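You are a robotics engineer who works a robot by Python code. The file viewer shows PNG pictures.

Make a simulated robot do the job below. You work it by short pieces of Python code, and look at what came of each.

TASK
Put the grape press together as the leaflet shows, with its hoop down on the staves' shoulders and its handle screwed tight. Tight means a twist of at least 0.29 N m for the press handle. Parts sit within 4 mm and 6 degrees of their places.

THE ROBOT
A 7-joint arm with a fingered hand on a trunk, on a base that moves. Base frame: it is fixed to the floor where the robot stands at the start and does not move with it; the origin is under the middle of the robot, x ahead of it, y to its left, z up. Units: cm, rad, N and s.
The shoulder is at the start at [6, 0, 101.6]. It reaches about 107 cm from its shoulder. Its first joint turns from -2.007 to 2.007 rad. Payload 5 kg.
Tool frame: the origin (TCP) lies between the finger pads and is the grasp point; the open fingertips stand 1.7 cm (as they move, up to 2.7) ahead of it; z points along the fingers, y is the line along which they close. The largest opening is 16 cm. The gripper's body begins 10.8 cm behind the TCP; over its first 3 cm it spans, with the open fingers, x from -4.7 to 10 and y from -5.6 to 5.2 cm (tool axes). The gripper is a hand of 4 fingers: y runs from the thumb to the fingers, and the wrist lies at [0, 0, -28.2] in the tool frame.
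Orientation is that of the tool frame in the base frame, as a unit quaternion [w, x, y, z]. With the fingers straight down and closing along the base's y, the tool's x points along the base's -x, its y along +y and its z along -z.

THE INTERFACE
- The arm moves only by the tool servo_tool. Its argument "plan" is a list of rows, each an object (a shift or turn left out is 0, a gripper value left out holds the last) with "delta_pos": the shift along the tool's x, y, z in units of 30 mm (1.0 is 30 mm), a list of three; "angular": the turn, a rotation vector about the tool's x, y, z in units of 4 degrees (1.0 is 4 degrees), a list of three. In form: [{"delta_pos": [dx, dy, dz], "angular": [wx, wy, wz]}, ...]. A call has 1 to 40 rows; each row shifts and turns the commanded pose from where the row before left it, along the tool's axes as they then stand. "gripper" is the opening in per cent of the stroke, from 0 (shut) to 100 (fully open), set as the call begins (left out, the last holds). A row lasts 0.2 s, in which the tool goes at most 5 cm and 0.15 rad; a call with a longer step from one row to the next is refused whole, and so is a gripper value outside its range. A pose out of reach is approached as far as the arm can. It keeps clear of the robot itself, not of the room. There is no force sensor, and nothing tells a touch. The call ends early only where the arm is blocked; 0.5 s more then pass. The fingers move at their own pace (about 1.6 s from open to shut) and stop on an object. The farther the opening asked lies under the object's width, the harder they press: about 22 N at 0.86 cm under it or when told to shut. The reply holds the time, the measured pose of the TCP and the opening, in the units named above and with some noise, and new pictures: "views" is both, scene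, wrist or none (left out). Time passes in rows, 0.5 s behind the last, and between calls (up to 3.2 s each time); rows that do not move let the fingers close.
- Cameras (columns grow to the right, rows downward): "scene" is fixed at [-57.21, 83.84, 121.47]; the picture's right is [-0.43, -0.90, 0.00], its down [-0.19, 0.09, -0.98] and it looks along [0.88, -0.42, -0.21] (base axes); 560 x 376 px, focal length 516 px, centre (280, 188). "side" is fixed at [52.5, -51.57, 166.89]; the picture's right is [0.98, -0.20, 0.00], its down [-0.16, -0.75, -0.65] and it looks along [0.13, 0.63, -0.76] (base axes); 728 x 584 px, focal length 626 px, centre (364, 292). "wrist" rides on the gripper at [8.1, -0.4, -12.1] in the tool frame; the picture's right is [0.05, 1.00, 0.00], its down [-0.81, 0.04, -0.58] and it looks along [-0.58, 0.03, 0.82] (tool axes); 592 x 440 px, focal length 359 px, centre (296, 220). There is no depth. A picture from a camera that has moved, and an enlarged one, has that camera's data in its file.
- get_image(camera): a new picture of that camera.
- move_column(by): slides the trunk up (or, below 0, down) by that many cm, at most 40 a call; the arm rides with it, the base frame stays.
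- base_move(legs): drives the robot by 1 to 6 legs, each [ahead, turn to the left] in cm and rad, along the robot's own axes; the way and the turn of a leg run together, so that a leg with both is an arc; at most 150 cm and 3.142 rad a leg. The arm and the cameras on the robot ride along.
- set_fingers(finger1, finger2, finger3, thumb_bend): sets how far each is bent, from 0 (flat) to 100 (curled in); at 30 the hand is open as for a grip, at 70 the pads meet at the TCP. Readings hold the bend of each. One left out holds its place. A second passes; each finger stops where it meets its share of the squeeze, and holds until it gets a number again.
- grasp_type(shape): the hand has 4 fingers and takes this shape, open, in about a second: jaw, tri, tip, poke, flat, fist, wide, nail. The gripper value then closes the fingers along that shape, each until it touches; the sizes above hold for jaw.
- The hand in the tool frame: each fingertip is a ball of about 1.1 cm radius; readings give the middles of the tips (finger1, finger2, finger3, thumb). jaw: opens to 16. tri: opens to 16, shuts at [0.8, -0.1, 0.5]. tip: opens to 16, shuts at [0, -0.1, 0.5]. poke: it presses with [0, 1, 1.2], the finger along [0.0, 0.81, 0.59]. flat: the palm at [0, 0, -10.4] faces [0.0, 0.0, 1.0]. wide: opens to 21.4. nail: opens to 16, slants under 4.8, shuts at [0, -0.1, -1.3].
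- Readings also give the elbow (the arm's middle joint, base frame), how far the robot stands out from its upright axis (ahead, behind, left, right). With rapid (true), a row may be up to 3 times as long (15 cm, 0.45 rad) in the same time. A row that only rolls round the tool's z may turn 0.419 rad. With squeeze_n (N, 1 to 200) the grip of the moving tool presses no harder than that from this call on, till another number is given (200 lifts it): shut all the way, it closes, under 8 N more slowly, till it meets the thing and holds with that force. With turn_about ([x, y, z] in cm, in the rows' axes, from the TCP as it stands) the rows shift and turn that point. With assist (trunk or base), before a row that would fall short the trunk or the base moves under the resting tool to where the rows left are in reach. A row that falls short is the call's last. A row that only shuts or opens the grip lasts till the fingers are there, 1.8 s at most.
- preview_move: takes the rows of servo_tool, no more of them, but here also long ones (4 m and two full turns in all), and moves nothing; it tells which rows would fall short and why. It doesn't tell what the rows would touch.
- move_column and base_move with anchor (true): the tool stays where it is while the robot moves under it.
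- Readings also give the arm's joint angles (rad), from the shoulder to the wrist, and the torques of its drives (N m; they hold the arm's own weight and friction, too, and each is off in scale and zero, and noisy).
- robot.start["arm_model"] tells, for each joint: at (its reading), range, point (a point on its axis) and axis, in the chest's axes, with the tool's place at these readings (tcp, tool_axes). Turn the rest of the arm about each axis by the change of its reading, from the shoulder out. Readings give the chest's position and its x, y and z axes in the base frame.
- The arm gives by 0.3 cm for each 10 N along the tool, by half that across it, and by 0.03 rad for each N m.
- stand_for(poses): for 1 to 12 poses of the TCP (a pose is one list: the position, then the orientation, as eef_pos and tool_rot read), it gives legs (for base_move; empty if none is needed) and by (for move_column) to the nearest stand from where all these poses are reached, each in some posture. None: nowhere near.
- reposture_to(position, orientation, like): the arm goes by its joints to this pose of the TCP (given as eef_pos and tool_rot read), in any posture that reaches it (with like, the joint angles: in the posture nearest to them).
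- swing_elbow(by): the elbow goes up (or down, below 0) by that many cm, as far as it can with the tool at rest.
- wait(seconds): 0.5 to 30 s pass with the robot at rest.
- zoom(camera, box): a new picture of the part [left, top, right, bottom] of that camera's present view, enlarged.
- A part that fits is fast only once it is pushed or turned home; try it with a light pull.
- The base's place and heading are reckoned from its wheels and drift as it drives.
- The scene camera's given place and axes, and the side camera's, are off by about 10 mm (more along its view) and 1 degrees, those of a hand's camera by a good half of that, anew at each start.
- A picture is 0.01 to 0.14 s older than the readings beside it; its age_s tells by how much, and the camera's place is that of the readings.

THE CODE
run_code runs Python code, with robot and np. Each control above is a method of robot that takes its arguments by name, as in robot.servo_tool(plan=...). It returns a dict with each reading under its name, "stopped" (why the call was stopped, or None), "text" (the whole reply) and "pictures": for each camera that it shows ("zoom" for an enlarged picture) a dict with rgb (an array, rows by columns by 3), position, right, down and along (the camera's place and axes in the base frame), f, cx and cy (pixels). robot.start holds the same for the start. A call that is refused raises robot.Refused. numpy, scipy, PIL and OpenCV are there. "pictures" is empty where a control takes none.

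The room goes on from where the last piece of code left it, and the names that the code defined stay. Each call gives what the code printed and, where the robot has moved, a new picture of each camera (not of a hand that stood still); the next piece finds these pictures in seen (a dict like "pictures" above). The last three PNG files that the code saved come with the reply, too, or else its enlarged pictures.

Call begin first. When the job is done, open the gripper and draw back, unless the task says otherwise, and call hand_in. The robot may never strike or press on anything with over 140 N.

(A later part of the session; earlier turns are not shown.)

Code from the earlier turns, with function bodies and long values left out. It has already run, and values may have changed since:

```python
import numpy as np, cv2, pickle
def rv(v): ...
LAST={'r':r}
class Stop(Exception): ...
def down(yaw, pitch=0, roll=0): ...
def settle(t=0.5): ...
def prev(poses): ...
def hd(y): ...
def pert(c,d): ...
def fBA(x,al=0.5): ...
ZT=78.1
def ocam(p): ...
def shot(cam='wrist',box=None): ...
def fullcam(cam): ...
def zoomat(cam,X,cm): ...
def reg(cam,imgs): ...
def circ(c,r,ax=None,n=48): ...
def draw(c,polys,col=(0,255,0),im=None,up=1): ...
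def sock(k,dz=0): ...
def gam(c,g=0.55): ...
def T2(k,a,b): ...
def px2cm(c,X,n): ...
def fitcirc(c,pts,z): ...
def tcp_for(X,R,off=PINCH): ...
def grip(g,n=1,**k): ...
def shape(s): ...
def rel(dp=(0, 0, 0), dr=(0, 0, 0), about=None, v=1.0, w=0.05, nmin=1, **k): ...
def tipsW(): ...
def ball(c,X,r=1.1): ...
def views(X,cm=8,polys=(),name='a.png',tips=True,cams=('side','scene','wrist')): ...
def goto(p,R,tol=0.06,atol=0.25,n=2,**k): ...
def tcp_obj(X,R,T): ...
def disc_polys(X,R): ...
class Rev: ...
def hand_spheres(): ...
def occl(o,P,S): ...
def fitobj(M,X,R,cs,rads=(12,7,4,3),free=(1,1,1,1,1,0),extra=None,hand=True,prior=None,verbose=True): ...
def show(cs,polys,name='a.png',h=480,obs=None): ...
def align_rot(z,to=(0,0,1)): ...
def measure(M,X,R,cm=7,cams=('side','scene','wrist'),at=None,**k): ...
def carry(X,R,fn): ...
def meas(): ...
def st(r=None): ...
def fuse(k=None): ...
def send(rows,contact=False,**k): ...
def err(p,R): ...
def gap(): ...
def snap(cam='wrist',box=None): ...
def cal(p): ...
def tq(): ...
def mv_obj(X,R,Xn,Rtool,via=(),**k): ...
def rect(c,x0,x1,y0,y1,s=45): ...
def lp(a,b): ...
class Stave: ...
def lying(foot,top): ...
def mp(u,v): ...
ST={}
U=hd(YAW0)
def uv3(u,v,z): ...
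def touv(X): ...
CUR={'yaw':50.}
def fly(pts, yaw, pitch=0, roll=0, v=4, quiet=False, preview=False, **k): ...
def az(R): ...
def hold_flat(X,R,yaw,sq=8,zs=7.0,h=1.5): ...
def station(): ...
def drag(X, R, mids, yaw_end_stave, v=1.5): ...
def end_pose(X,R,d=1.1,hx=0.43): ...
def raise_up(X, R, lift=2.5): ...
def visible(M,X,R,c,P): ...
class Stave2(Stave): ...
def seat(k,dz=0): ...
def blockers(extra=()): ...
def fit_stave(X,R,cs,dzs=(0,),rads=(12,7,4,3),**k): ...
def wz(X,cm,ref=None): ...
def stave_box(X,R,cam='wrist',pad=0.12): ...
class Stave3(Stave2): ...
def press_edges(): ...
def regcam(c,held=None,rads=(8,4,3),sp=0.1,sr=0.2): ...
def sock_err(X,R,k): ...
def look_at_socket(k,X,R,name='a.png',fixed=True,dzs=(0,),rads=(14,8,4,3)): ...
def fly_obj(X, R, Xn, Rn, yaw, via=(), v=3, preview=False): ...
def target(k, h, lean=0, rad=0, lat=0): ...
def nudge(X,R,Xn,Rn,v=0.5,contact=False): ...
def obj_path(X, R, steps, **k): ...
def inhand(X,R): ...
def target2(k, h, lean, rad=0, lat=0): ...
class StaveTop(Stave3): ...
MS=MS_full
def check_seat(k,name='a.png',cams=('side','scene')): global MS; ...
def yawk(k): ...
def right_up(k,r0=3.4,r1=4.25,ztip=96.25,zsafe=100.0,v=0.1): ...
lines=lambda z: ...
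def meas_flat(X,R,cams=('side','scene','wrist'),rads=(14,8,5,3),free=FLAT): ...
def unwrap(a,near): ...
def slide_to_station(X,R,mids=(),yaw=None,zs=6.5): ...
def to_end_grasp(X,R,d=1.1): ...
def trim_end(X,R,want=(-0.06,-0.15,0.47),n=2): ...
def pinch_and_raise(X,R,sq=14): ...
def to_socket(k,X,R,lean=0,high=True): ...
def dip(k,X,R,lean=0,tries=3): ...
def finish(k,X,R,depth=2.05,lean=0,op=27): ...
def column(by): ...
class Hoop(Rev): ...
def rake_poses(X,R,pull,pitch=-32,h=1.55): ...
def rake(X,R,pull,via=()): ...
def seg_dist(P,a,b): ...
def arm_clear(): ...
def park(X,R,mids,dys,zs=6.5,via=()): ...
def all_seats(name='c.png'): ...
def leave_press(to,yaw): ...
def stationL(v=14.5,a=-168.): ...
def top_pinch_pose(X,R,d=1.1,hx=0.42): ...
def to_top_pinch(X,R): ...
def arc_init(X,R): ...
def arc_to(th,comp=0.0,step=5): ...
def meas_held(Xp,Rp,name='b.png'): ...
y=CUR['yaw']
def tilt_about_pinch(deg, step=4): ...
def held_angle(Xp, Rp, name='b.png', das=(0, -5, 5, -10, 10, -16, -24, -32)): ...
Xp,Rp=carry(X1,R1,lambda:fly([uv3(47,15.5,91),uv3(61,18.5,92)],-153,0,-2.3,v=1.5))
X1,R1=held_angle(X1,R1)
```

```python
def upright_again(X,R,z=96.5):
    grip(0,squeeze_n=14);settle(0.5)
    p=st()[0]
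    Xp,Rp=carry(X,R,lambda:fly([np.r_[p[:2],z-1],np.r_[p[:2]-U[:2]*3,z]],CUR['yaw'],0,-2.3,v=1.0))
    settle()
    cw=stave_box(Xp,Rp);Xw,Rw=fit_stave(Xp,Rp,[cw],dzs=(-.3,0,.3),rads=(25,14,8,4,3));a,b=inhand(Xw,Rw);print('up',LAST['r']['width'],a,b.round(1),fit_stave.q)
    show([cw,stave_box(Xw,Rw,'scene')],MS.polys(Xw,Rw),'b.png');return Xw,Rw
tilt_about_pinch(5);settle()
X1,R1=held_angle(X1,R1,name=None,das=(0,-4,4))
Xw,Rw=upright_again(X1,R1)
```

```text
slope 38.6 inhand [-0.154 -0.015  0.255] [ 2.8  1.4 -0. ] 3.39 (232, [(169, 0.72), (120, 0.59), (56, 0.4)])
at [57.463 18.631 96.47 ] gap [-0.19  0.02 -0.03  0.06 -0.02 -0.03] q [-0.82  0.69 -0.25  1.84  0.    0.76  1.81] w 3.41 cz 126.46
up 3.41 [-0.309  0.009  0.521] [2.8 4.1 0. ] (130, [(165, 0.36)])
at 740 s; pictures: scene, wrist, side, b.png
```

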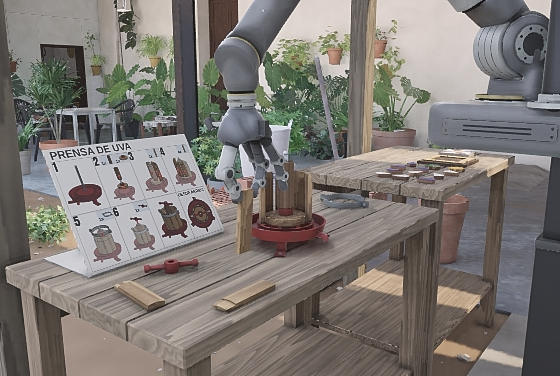

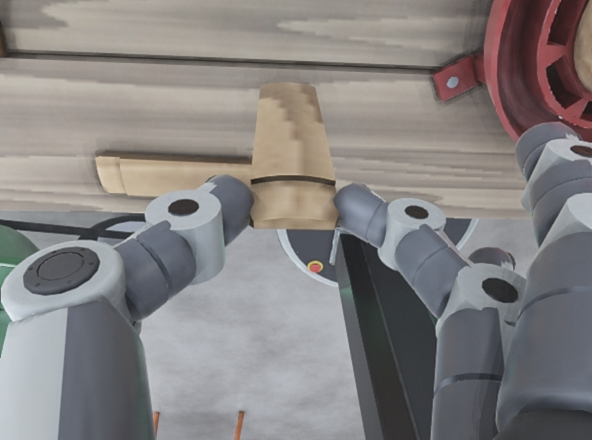

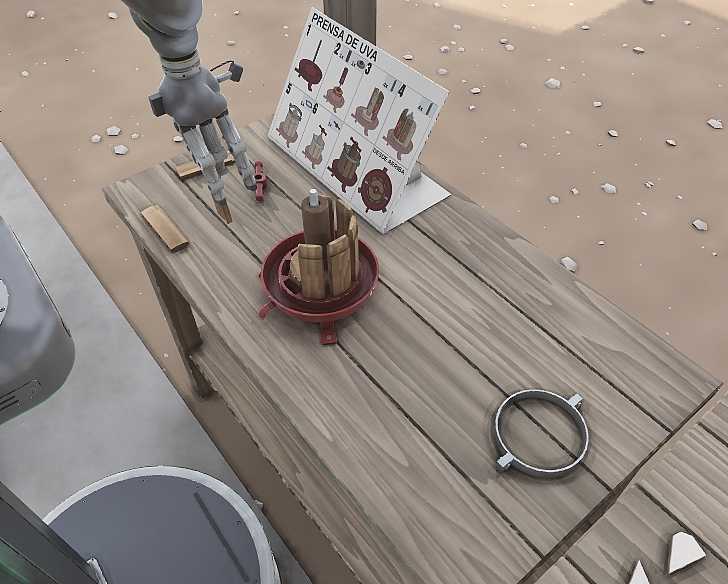

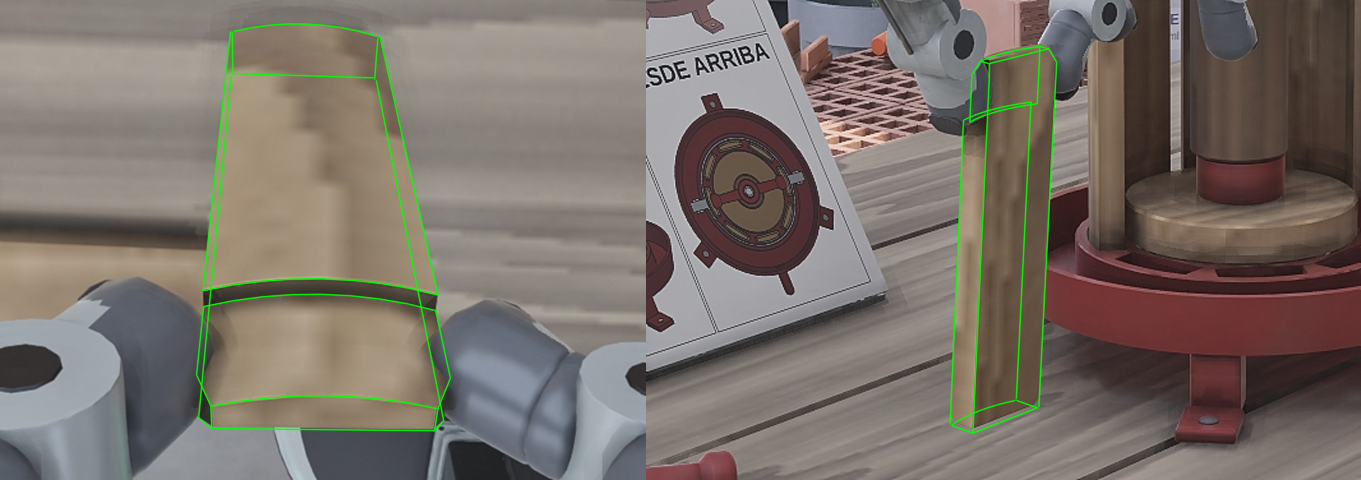

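```python
Xh,Rh=to_socket(3,Xw,Rw,0)
print(inhand(Xh,Rh),LAST['r']['joint angles'],gap())
views(Xh+[0,0,3],8,MS.polys(Xh,Rh)+[sock(3)],'a.png')
```

```text
wrist [1.552 0.067 2.573] [ 0.   -0.16 -0.17] (131, [(162, 0.38)]) (109, 0.35, array([ 0.05, -0.05, -0.04]), array([ 0.  , -0.03, -0.09]))
(array([-0.295, -0.065,  0.533]), array([2.766, 4.188, 0.197])) [-0.269, 0.457, 0.017, 2.129, -0.236, 0.559, -0.592] [ 0.    0.04 -0.08 -0.    0.17 -0.12]
at 748 s; pictures: scene, wrist, side, a.png
```

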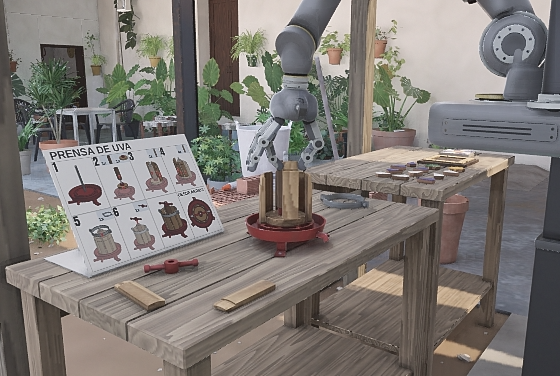

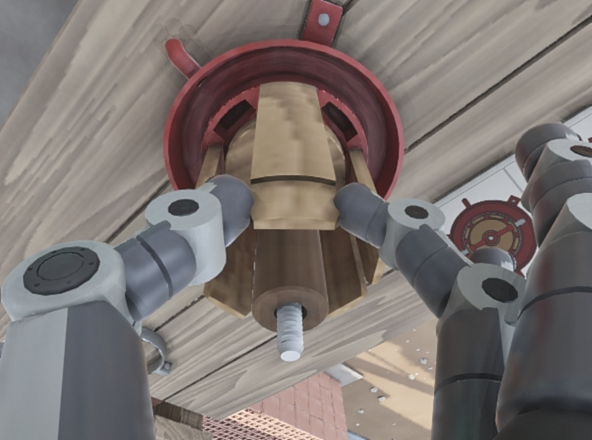

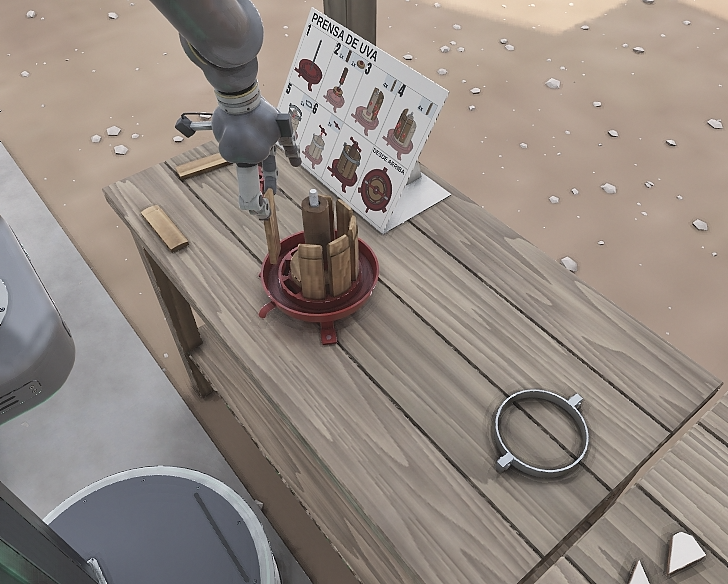

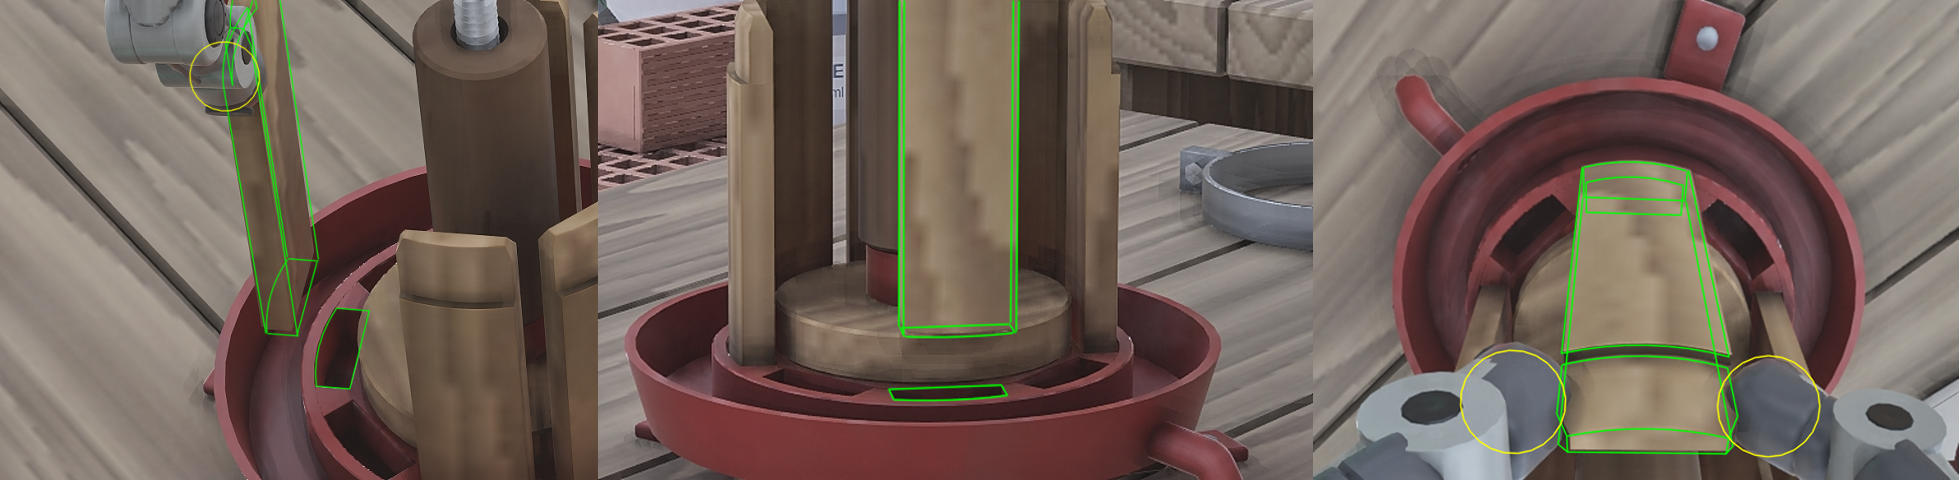

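```python
Xh,Rh=dip(3,Xh,Rh,0)
```

```text
wrist [0.196 0.068 2.207] [0.14 0.12 0.34] (134, [(164, 0.44)]) (141, 0.35, array([ 0.07, -0.08, -0.05]), array([-0.09, -0.05,  0.08]))
wrist [ 0.177 -0.234  0.824] [-1.13 -0.04 -0.01] (131, [(164, 0.41)]) (139, 0.37, array([ 0.  , -0.04, -0.08]), array([0.02, 0.01, 0.01]))
wrist [-0.017 -0.033  0.403] [-0.2  -0.15 -0.07] (132, [(162, 0.44)]) (136, 0.34, array([ 0.03, -0.04,  0.01]), array([ 0.1 , -0.06, -0.06]))
wrist [-0.103  0.045 -0.437] [0.01 0.11 0.05] (130, [(166, 0.43)]) (135, 0.35, array([ 0.03, -0.03,  0.  ]), array([-0.04, -0.01, -0.01]))
dip [-0.02 -0.08  0.05 -0.12 -0.1   0.08] 3.33 [-0.315 -0.156  0.533]
at 753 s; pictures: scene, wrist, side, a.png
```

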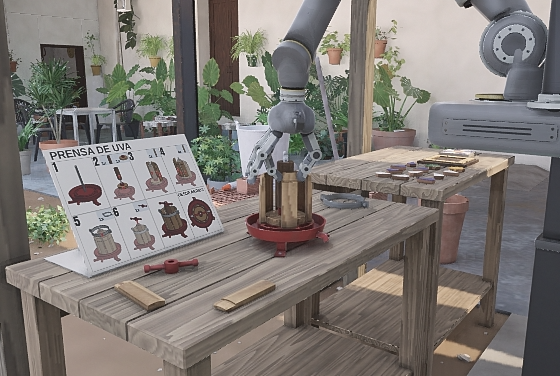

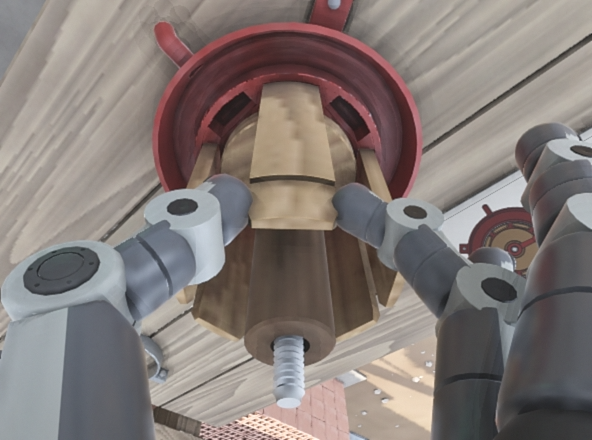

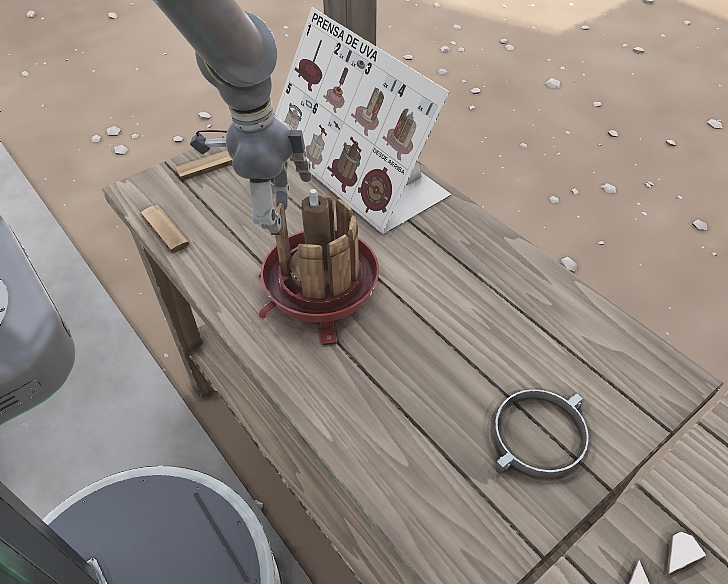

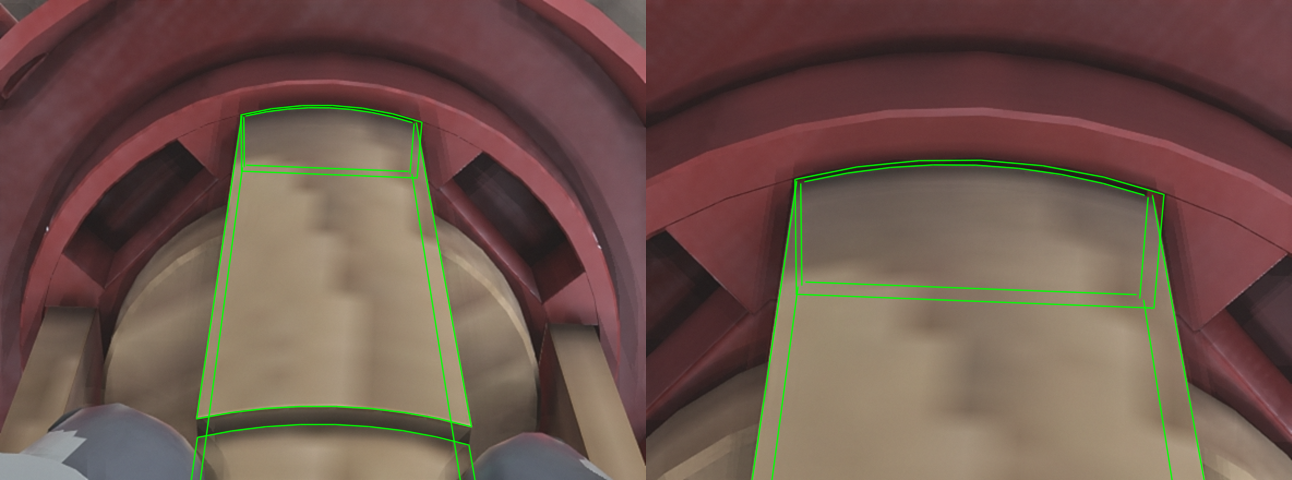

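```python
X,R=finish(3,Xh,Rh,2.05,0,27)
```

```text
down [ 0.   -0.17 -0.07 -0.16 -0.2   0.12] 3.33 [  1.06 -24.94   0.49  -4.63   0.07  -0.3    0.13]
seat 3 [-0.022  0.002 -0.127] [ 0.07 -0.41 -0.13] top [-0.123 -0.014 -0.133] (119, [(138, 0.21)])
at 759 s; pictures: scene, wrist, side, a.png
```

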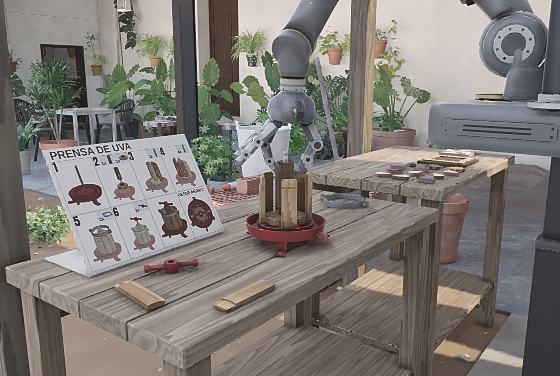

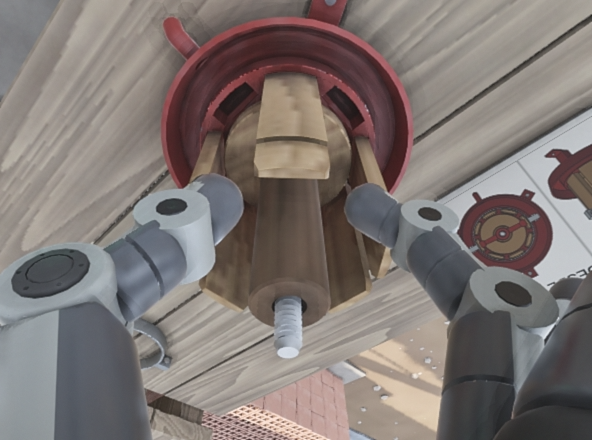

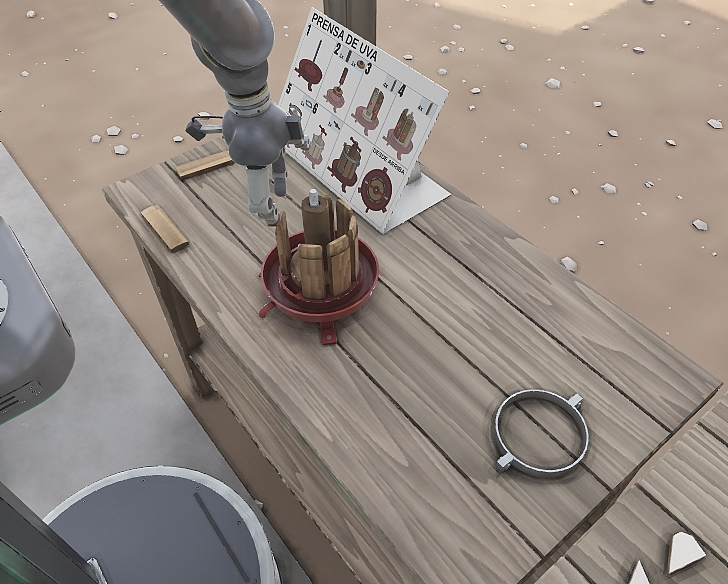

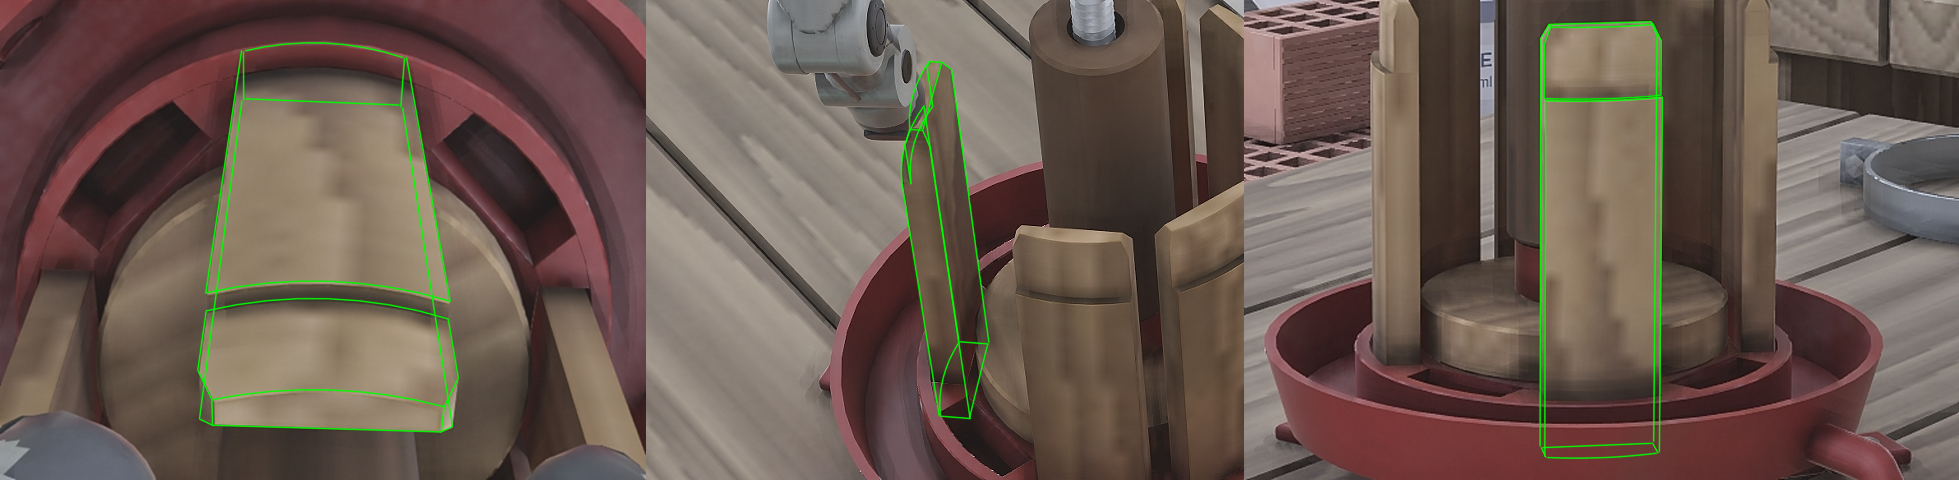

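```python
leave_press((52,28,96),-64)
shape('jaw');grip(30)
X,R=ST['B'];print(touv(X),az(R))
mid=X+R[:,2]*6.5
fly([np.r_[mid[:2],ZT+7]],unwrap(az(R)+180,-64));arm_clear()
X,R,cs=meas_flat(X,R,('side','wrist','scene'));show(cs,MS.polys(X,R));print(touv(X+R[:,2]*7.15),az(R))
ST['B']=(X,R)
```

```text
at [51.887 28.121 96.01 ] gap [-0.14  0.05  0.01 -0.05 -0.08 -0.09] q [-0.82  0.7  -0.01  1.81 -0.18  0.74  0.6 ] w 4.36 cz 126.38
[49.084 21.189 78.1  ] 115.7242716426473
at [49.231 27.647 84.97 ] gap [ 0.02 -0.03 -0.11 -0.05 -0.08  0.15] q [-0.85  0.9  -0.01  1.83 -0.11  0.48  0.7 ] w 4.97 cz 126.38
forearm to rod top 37.6 elbow [ 35.549  13.612 147.5  ] wrist [ 49.228  27.688 113.284]
flat [49.229 28.339 78.1  ] 115.77 (225, [(138, 0.4), (71, 1.62), (204, 0.84)])
[49.229 28.339 78.1  ] 115.76597069128462
at 768 s; pictures: scene, wrist, side, a.png
```

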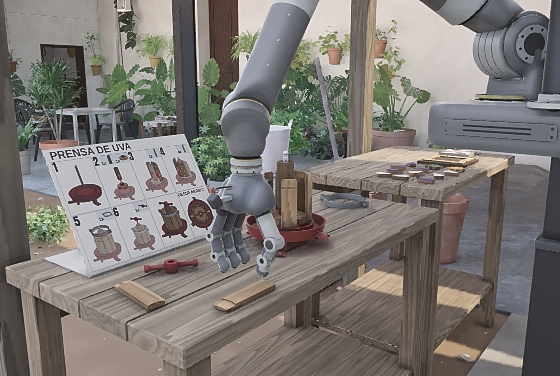

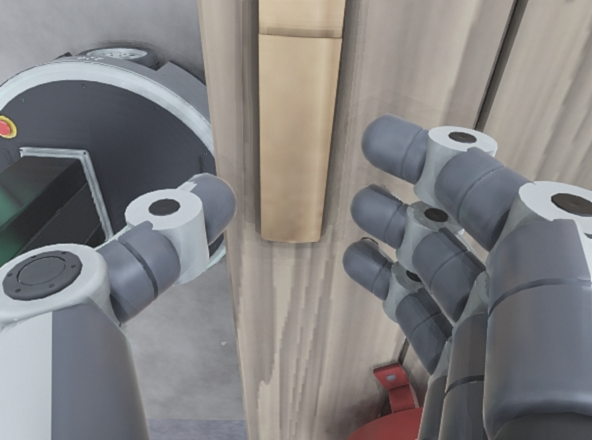

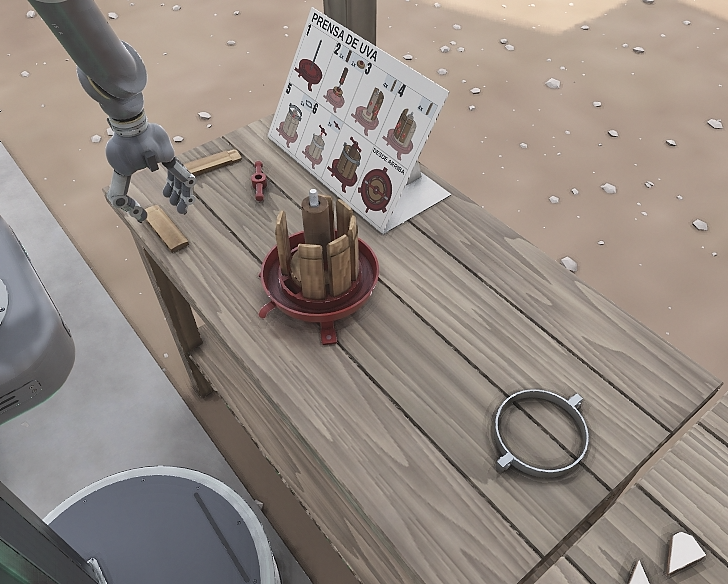

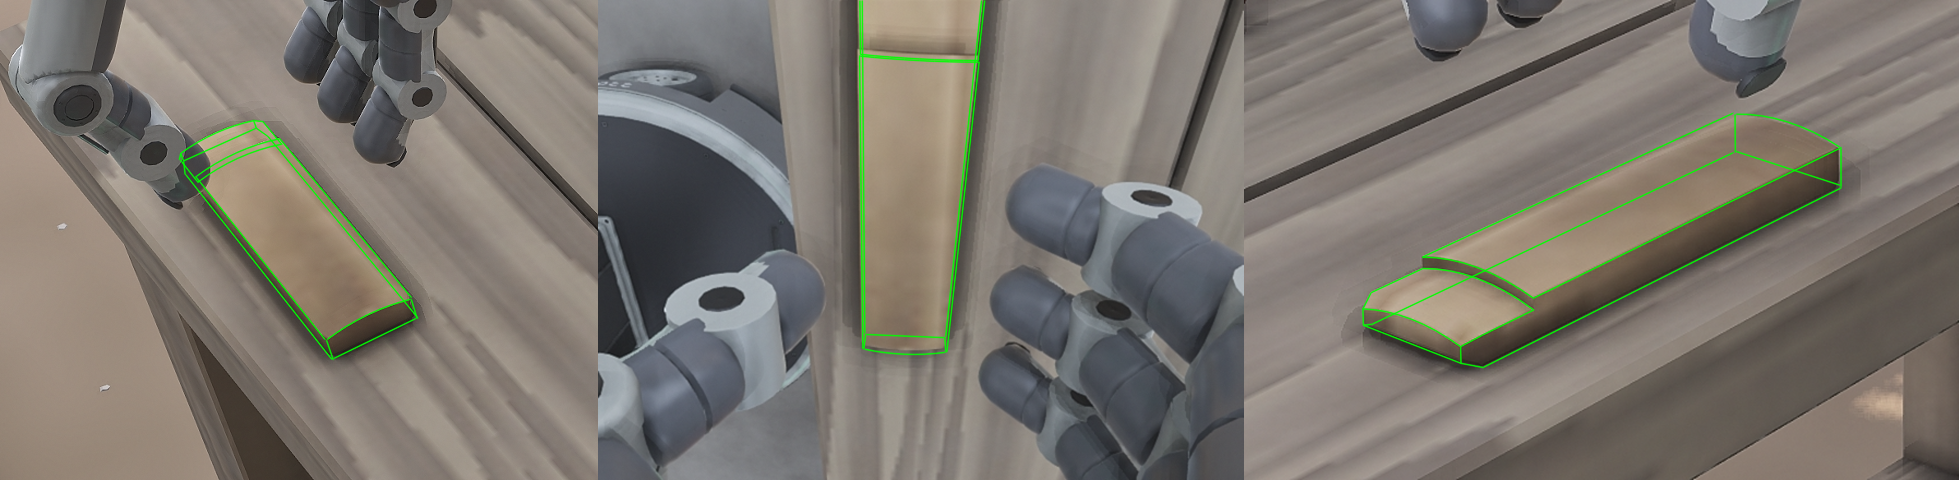

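```python
def slide_left(X,R,yaw,mids,zs=6.5):
    w=hold_flat(X,R,yaw,zs=zs)
    if not 2.9<w<3.7: raise Stop('bad hold')
    Xs,Rs=stationL();ms=Xs+Rs[:,2]*7.15;pre=ms-Rs[:,2]*6
    return X,R,ms,pre,Rs
X,R,ms,pre,Rs=slide_left(X,R,unwrap(az(R)+180,-64),None)
dy=unwrap(az(Rs)-az(R),76);print(dy,touv(pre))
X,R=drag(X,R,[uv3(52,22,ZT),pre],dy,v=2)
X,R,cs=meas_flat(X,R,('side','scene','wrist'));show(cs,MS.polys(X,R))
```

```text
held 3.3 [ 2.58  2.6   2.58 -2.91] [-0.05 -0.05  0.13  0.12  0.    0.2 ]
76.23402930871538 [53.095 12.944 78.1  ]
at [53.673 12.874 80.26 ] gap [-0.06 -0.01  0.18  0.01 -0.01  0.17] q [-0.35  0.96  0.2   1.99 -0.71  0.26 -0.31] w 3.24 cz 126.38
flat [52.967 13.022 78.1  ] -169.18 (246, [(179, 0.15), (114, 1.38), (80, 1.19)])
at 775 s; pictures: scene, wrist, side, a.png
```

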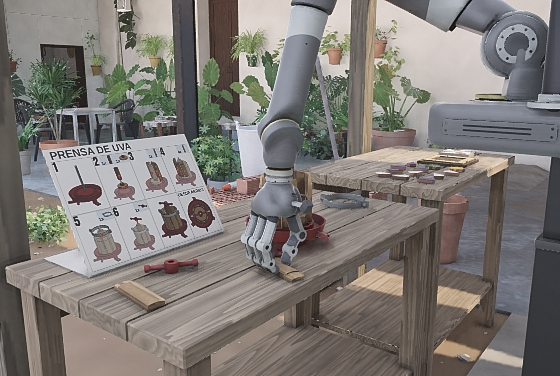

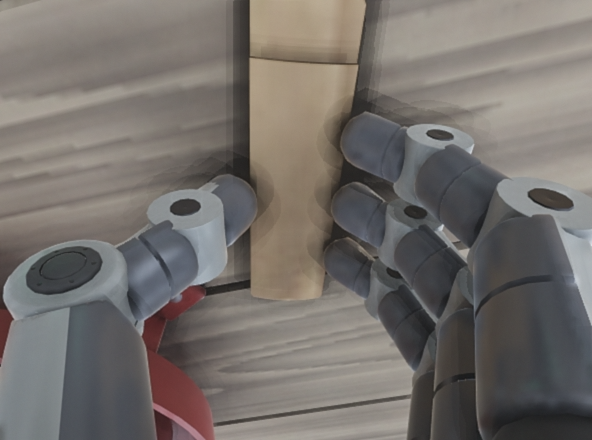

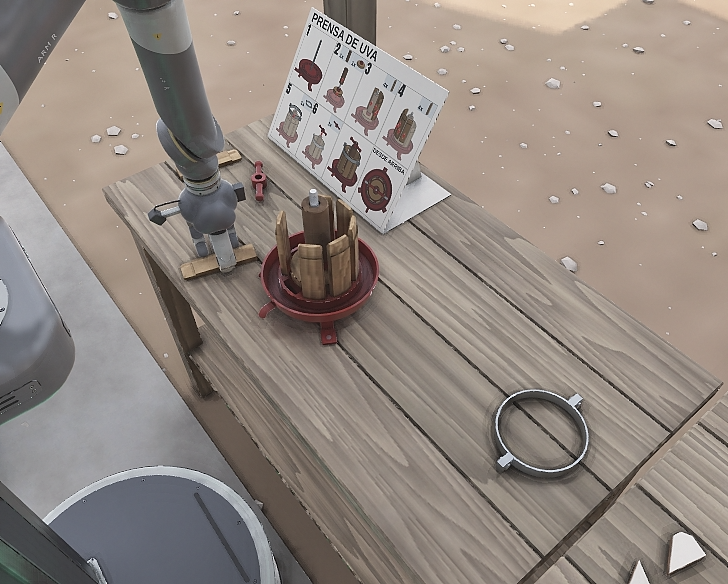

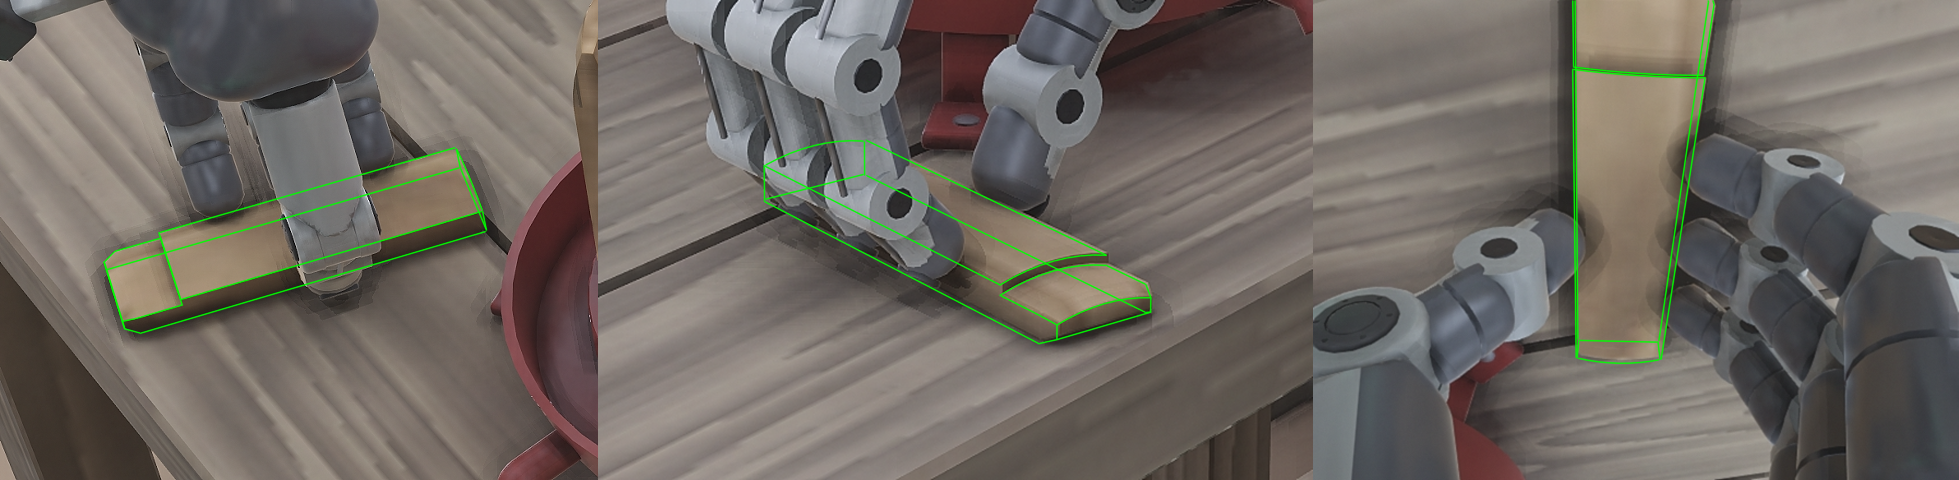

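```python
X,R=drag(X,R,[ms],unwrap(az(Rs)-az(R),0),v=1.2)
grip(32,contact=True);rel([0,0,6],v=1.5)
print(fly([uv3(45,17,89),uv3(42,16,88)],-168,preview=True))
fly([uv3(45,17,89),uv3(42,16,88)],-168)
X,R=to_top_pinch(X,R)
```

```text
at [48.136 14.409 80.23 ] gap [ 0.04  0.08  0.15 -0.12  0.07 -0.08] q [-0.51  0.92  0.12  2.1  -0.67  0.14 -0.18] w 3.23 cz 126.38
every row is in reach
at [41.986 16.064 88.05 ] gap [-0.04  0.04  0.04  0.01 -0.1   0.04] q [-1.04  0.71 -0.29  2.27  0.71  0.3   1.78] w 5.22 cz 126.38
flat [47.443 14.36  78.157] -167.97 (310, [(167, 0.16), (207, 0.56)])
at [41.605 15.866 82.03 ] gap [-0.03  0.06 -0.02  0.18  0.13  0.12] q [-0.98  0.87 -0.2   2.2   0.79  0.21  1.76] w 4.93 cz 126.38
3cm up [-0.144 -0.355  3.543] (82, [(83, 0.11)])
at [29.81 32.94 78.95] err [-0.069 -0.03  -0.102] [0.21 0.15 0.14] q [-0.92  0.94 -0.13  2.16  0.83  0.14  1.74] w 4.93 cz 126.38
down [-0.119 -0.243  0.565] (84, [(84, 0.1)])
[[  2.937 -12.589  10.155]
 [  0.425  -3.613  13.175]
 [  2.854 -12.512  16.195]
 [  0.362   3.691  13.115]]
at 793 s; pictures: scene, wrist, side, b.png
```

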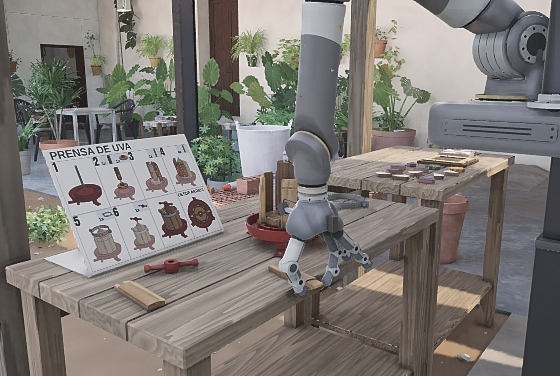

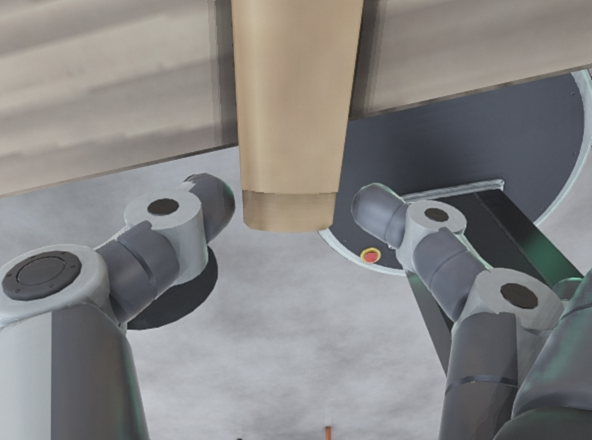

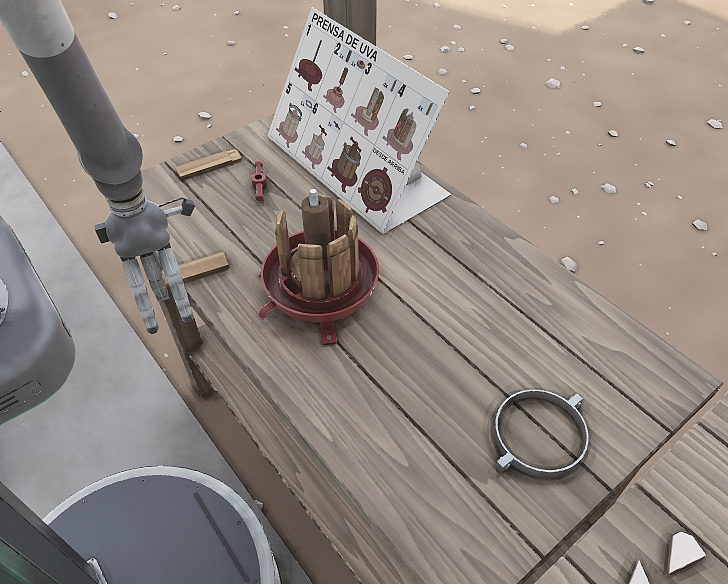

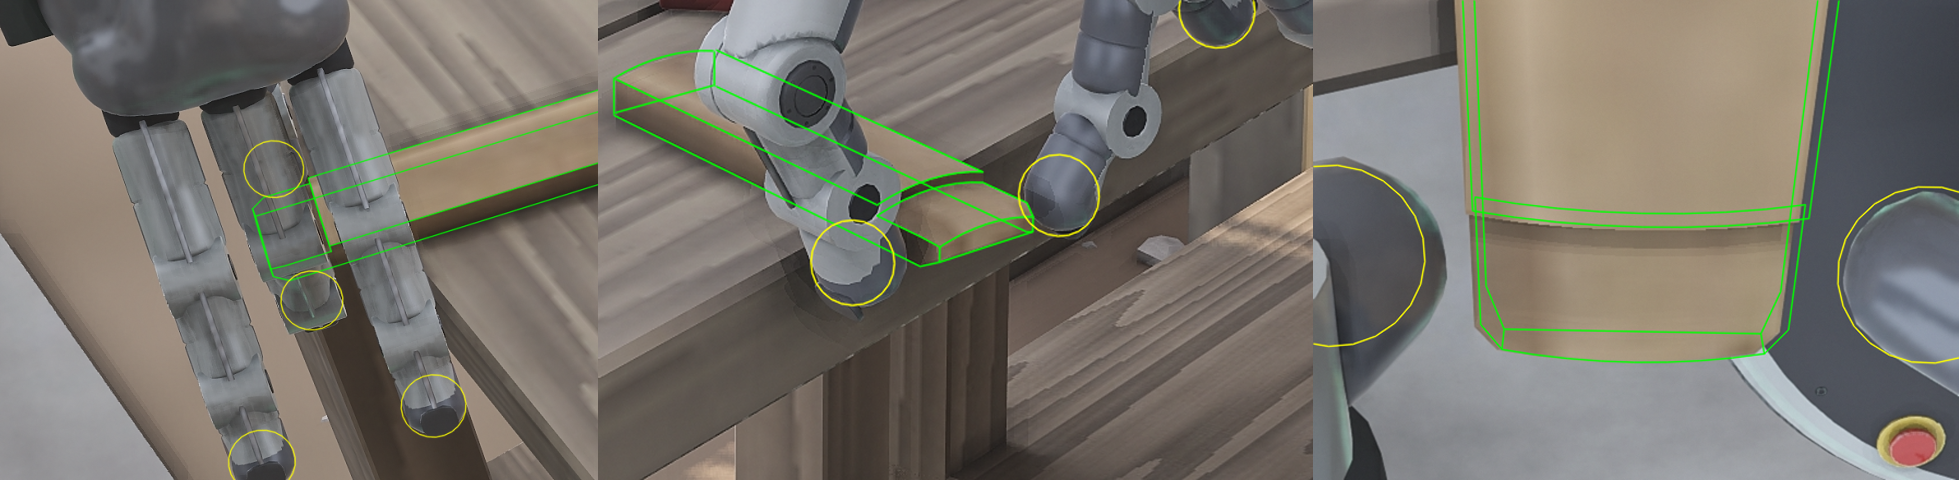

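```python
r=grip(0,squeeze_n=10,contact=True);r=settle(1.0);print('pinch',r['width'],r['fingertips'])
if not 3.15<r['width']<3.65: raise Stop('pinch')
arc_init(X,R);Xp,Rp=arc_to(20);settle();print(LAST['r']['width'])
X1,R1=held_angle(Xp,Rp,das=(0,-4,4),name=None)
Xp,Rp=arc_to(45);settle()
X1,R1=meas_held(Xp,Rp)
```

```text
pinch 3.42 [[2.96, 9.69, 0.37], [-0.05, 2.6, 0.56], [-2.97, 9.68, 0.36], [0.07, -2.93, 0.39]]
3.42
slope 20.8 inhand [-0.063 -0.03   0.374] [ 2.  69.2  1.6] 3.42 (175, [(71, 1.0), (124, 0.34), (83, 0.72)])
angle 32.6 foot [1.727 0.258 2.231] inhand [-0.138 -0.016  0.383] 3.42 (239, [(148, 0.29), (82, 0.43), (98, 0.76)])
at 800 s; pictures: scene, wrist, side, b.png
```

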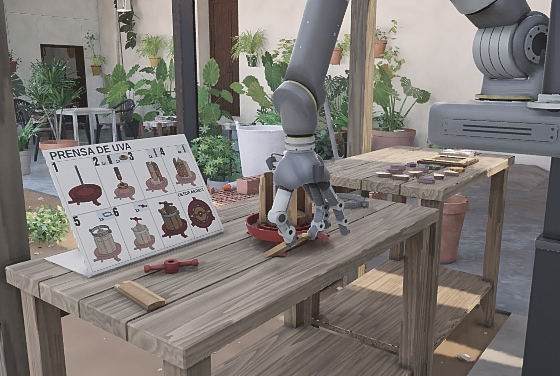

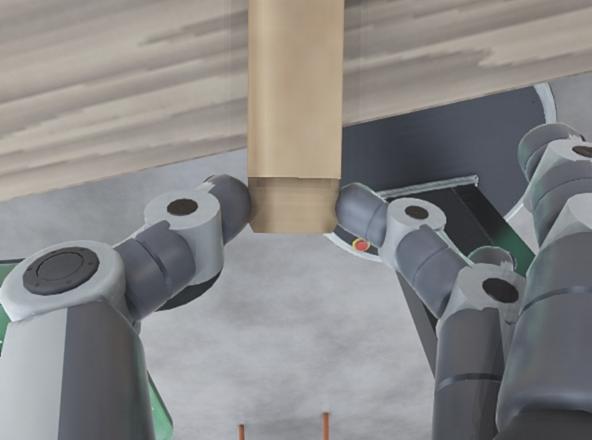

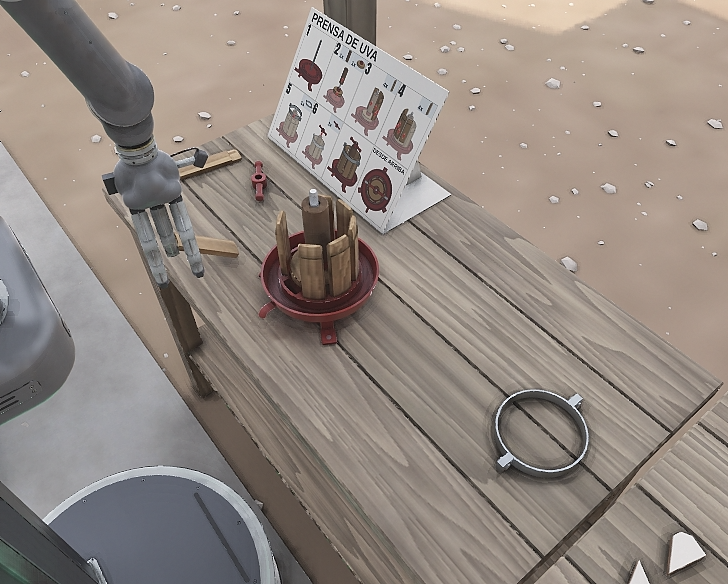

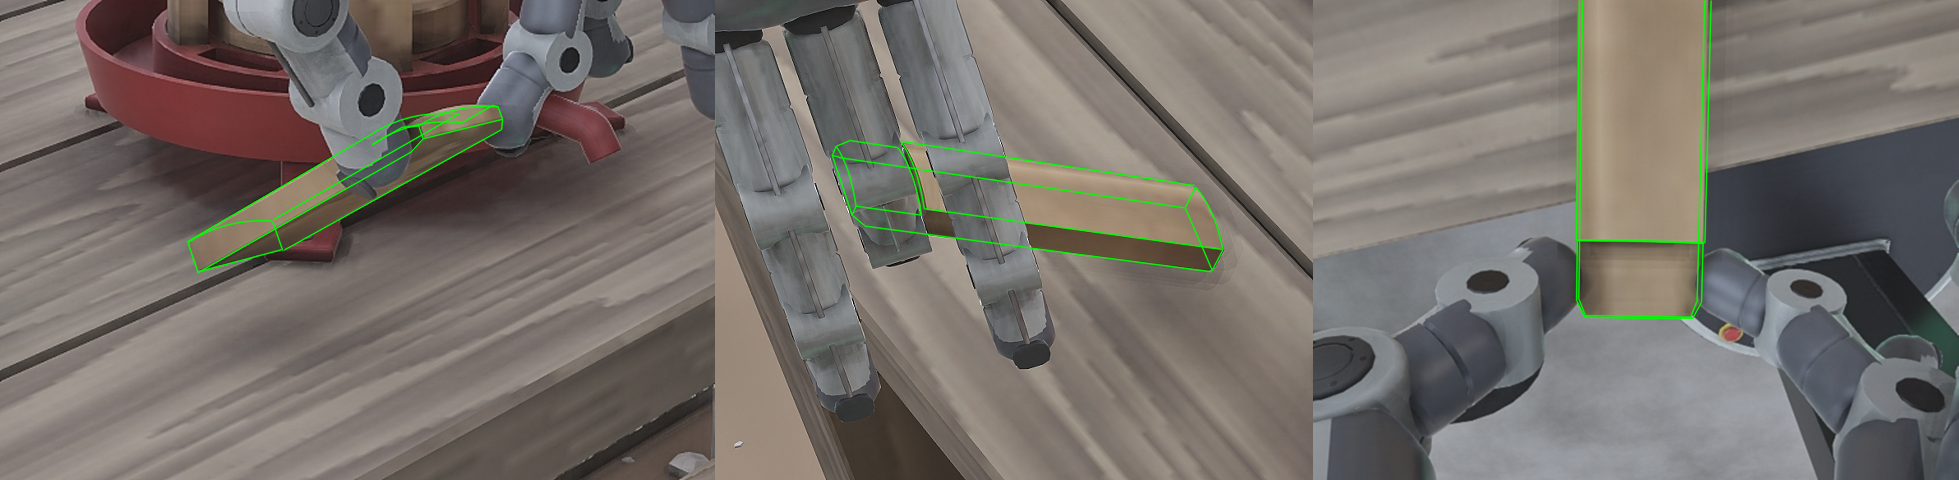

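```python
Xp,Rp=carry(X1,R1,lambda:fly([uv3(47,15.5,91),uv3(62.5,19,91)],-153,0,-2.3,v=1.5))
P=st()[0];print(prev([(P,down(-153,-a,-2.3)) for a in (10,20,30,40,50,55,60,65)])['text'].split('\n')[0])
tilt_about_pinch(25);settle()
X1,R1=held_angle(Xp,Rp,name=None)
tilt_about_pinch(22);settle()
X1,R1=held_angle(X1,R1)
```

```text
at [62.471 18.961 90.84 ] gap [-0.01 -0.04 -0.14  0.25  0.03  0.06] q [-0.92  0.92 -0.46  1.67  0.31  0.81  1.54] w 3.39 cz 126.37
every row is in reach
slope 32.7 inhand [-0.119 -0.053  0.375] [ 2.3 32.3  0.6] 3.43 (247, [(129, 0.65), (154, 0.62), (61, 0.4)])
slope 32.5 inhand [-0.094 -0.063  0.257] [ 2.2 10.5  0. ] 3.43 (254, [(159, 0.68), (136, 0.63), (67, 0.36)])
at 808 s; pictures: scene, wrist, side, b.png
```

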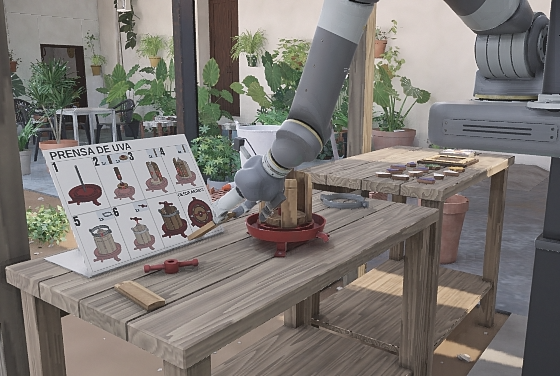

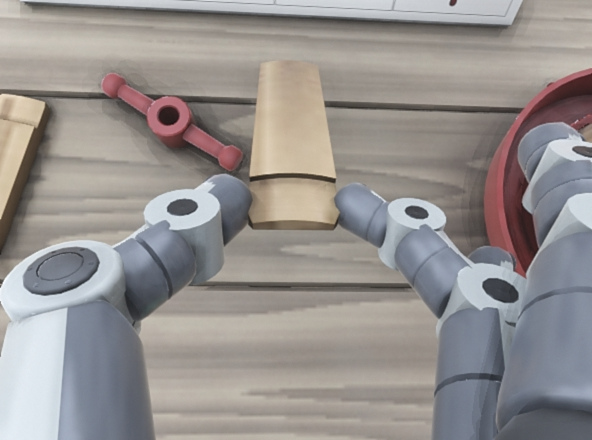

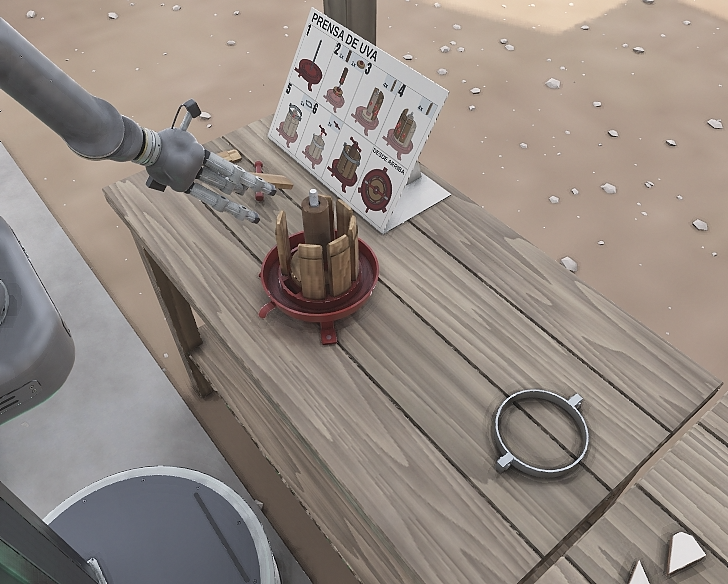

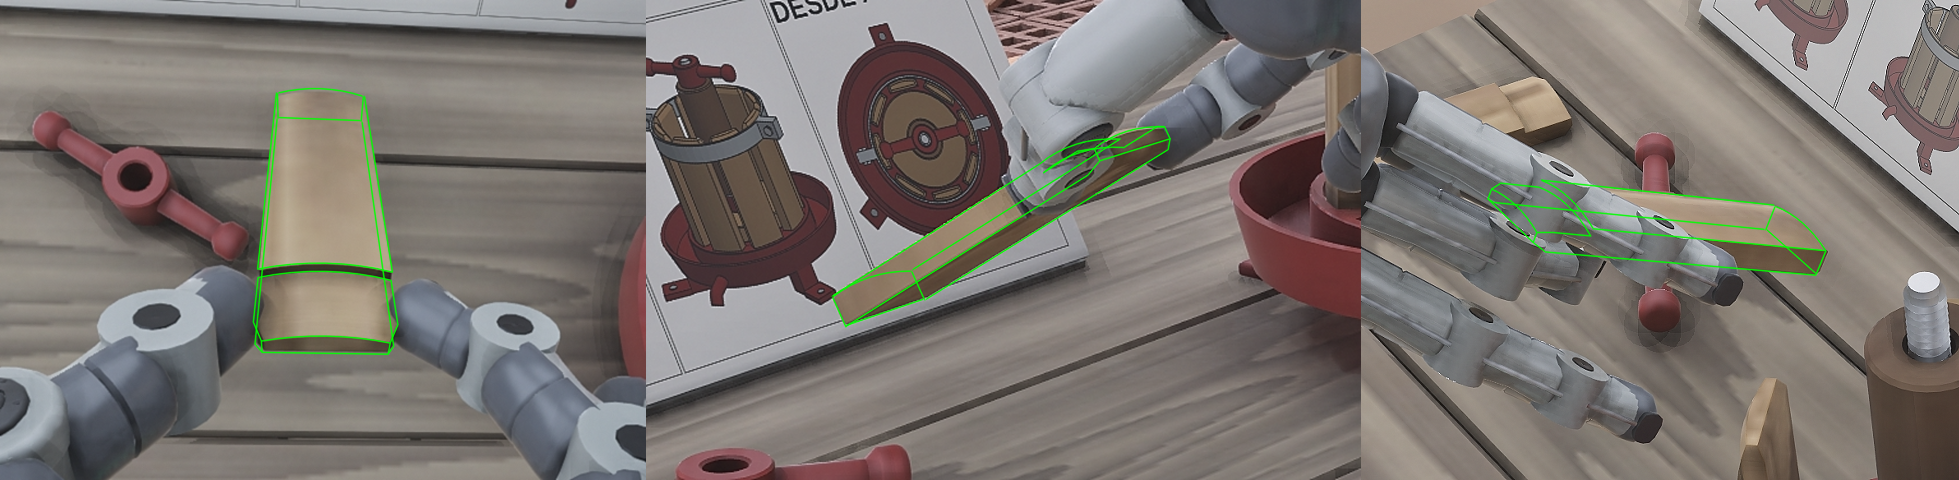

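```python
tilt_about_pinch(11);settle()
X1,R1=held_angle(X1,R1,name=None,das=(0,-4,4))
Xw,Rw=upright_again(X1,R1)
Xh,Rh=to_socket(2,Xw,Rw,4)
print(inhand(Xh,Rh),LAST['r']['joint angles'],gap())
views(Xh+[0,0,6],9,MS.polys(Xh,Rh)+[sock(2)],'a.png')
```

```text
slope 31.9 inhand [-0.056 -0.056  0.246] [ 2.4  0.1 -0.2] 3.43 (251, [(164, 0.74), (103, 0.72), (90, 0.36)])
at [58.991 18.985 96.57 ] gap [-0.09 -0.04  0.06 -0.24 -0.09  0.16] q [-1.05  0.79 -0.57  1.79  0.31  0.87  1.52] w 3.28 cz 126.36
up 3.28 [-0.243  0.028  0.549] [ 3.2  3.1 -0.3] (133, [(169, 0.31)])
wrist [1.644 0.205 2.569] [ 0.35  3.52 -0.06] (133, [(167, 0.33)]) (60, 0.26, array([-0.01, -0.02, -0.05]), array([-0.09,  0.23, -0.03]))
(array([-0.214, -0.087,  0.533]), array([ 3.467,  3.607, -0.281])) [-0.665, 0.632, -0.368, 1.874, -0.07, 0.775, 0.035] [-0.06 -0.01 -0.22 -0.03  0.31 -0.19]
at 821 s; pictures: scene, wrist, side, b.png, a.png
```

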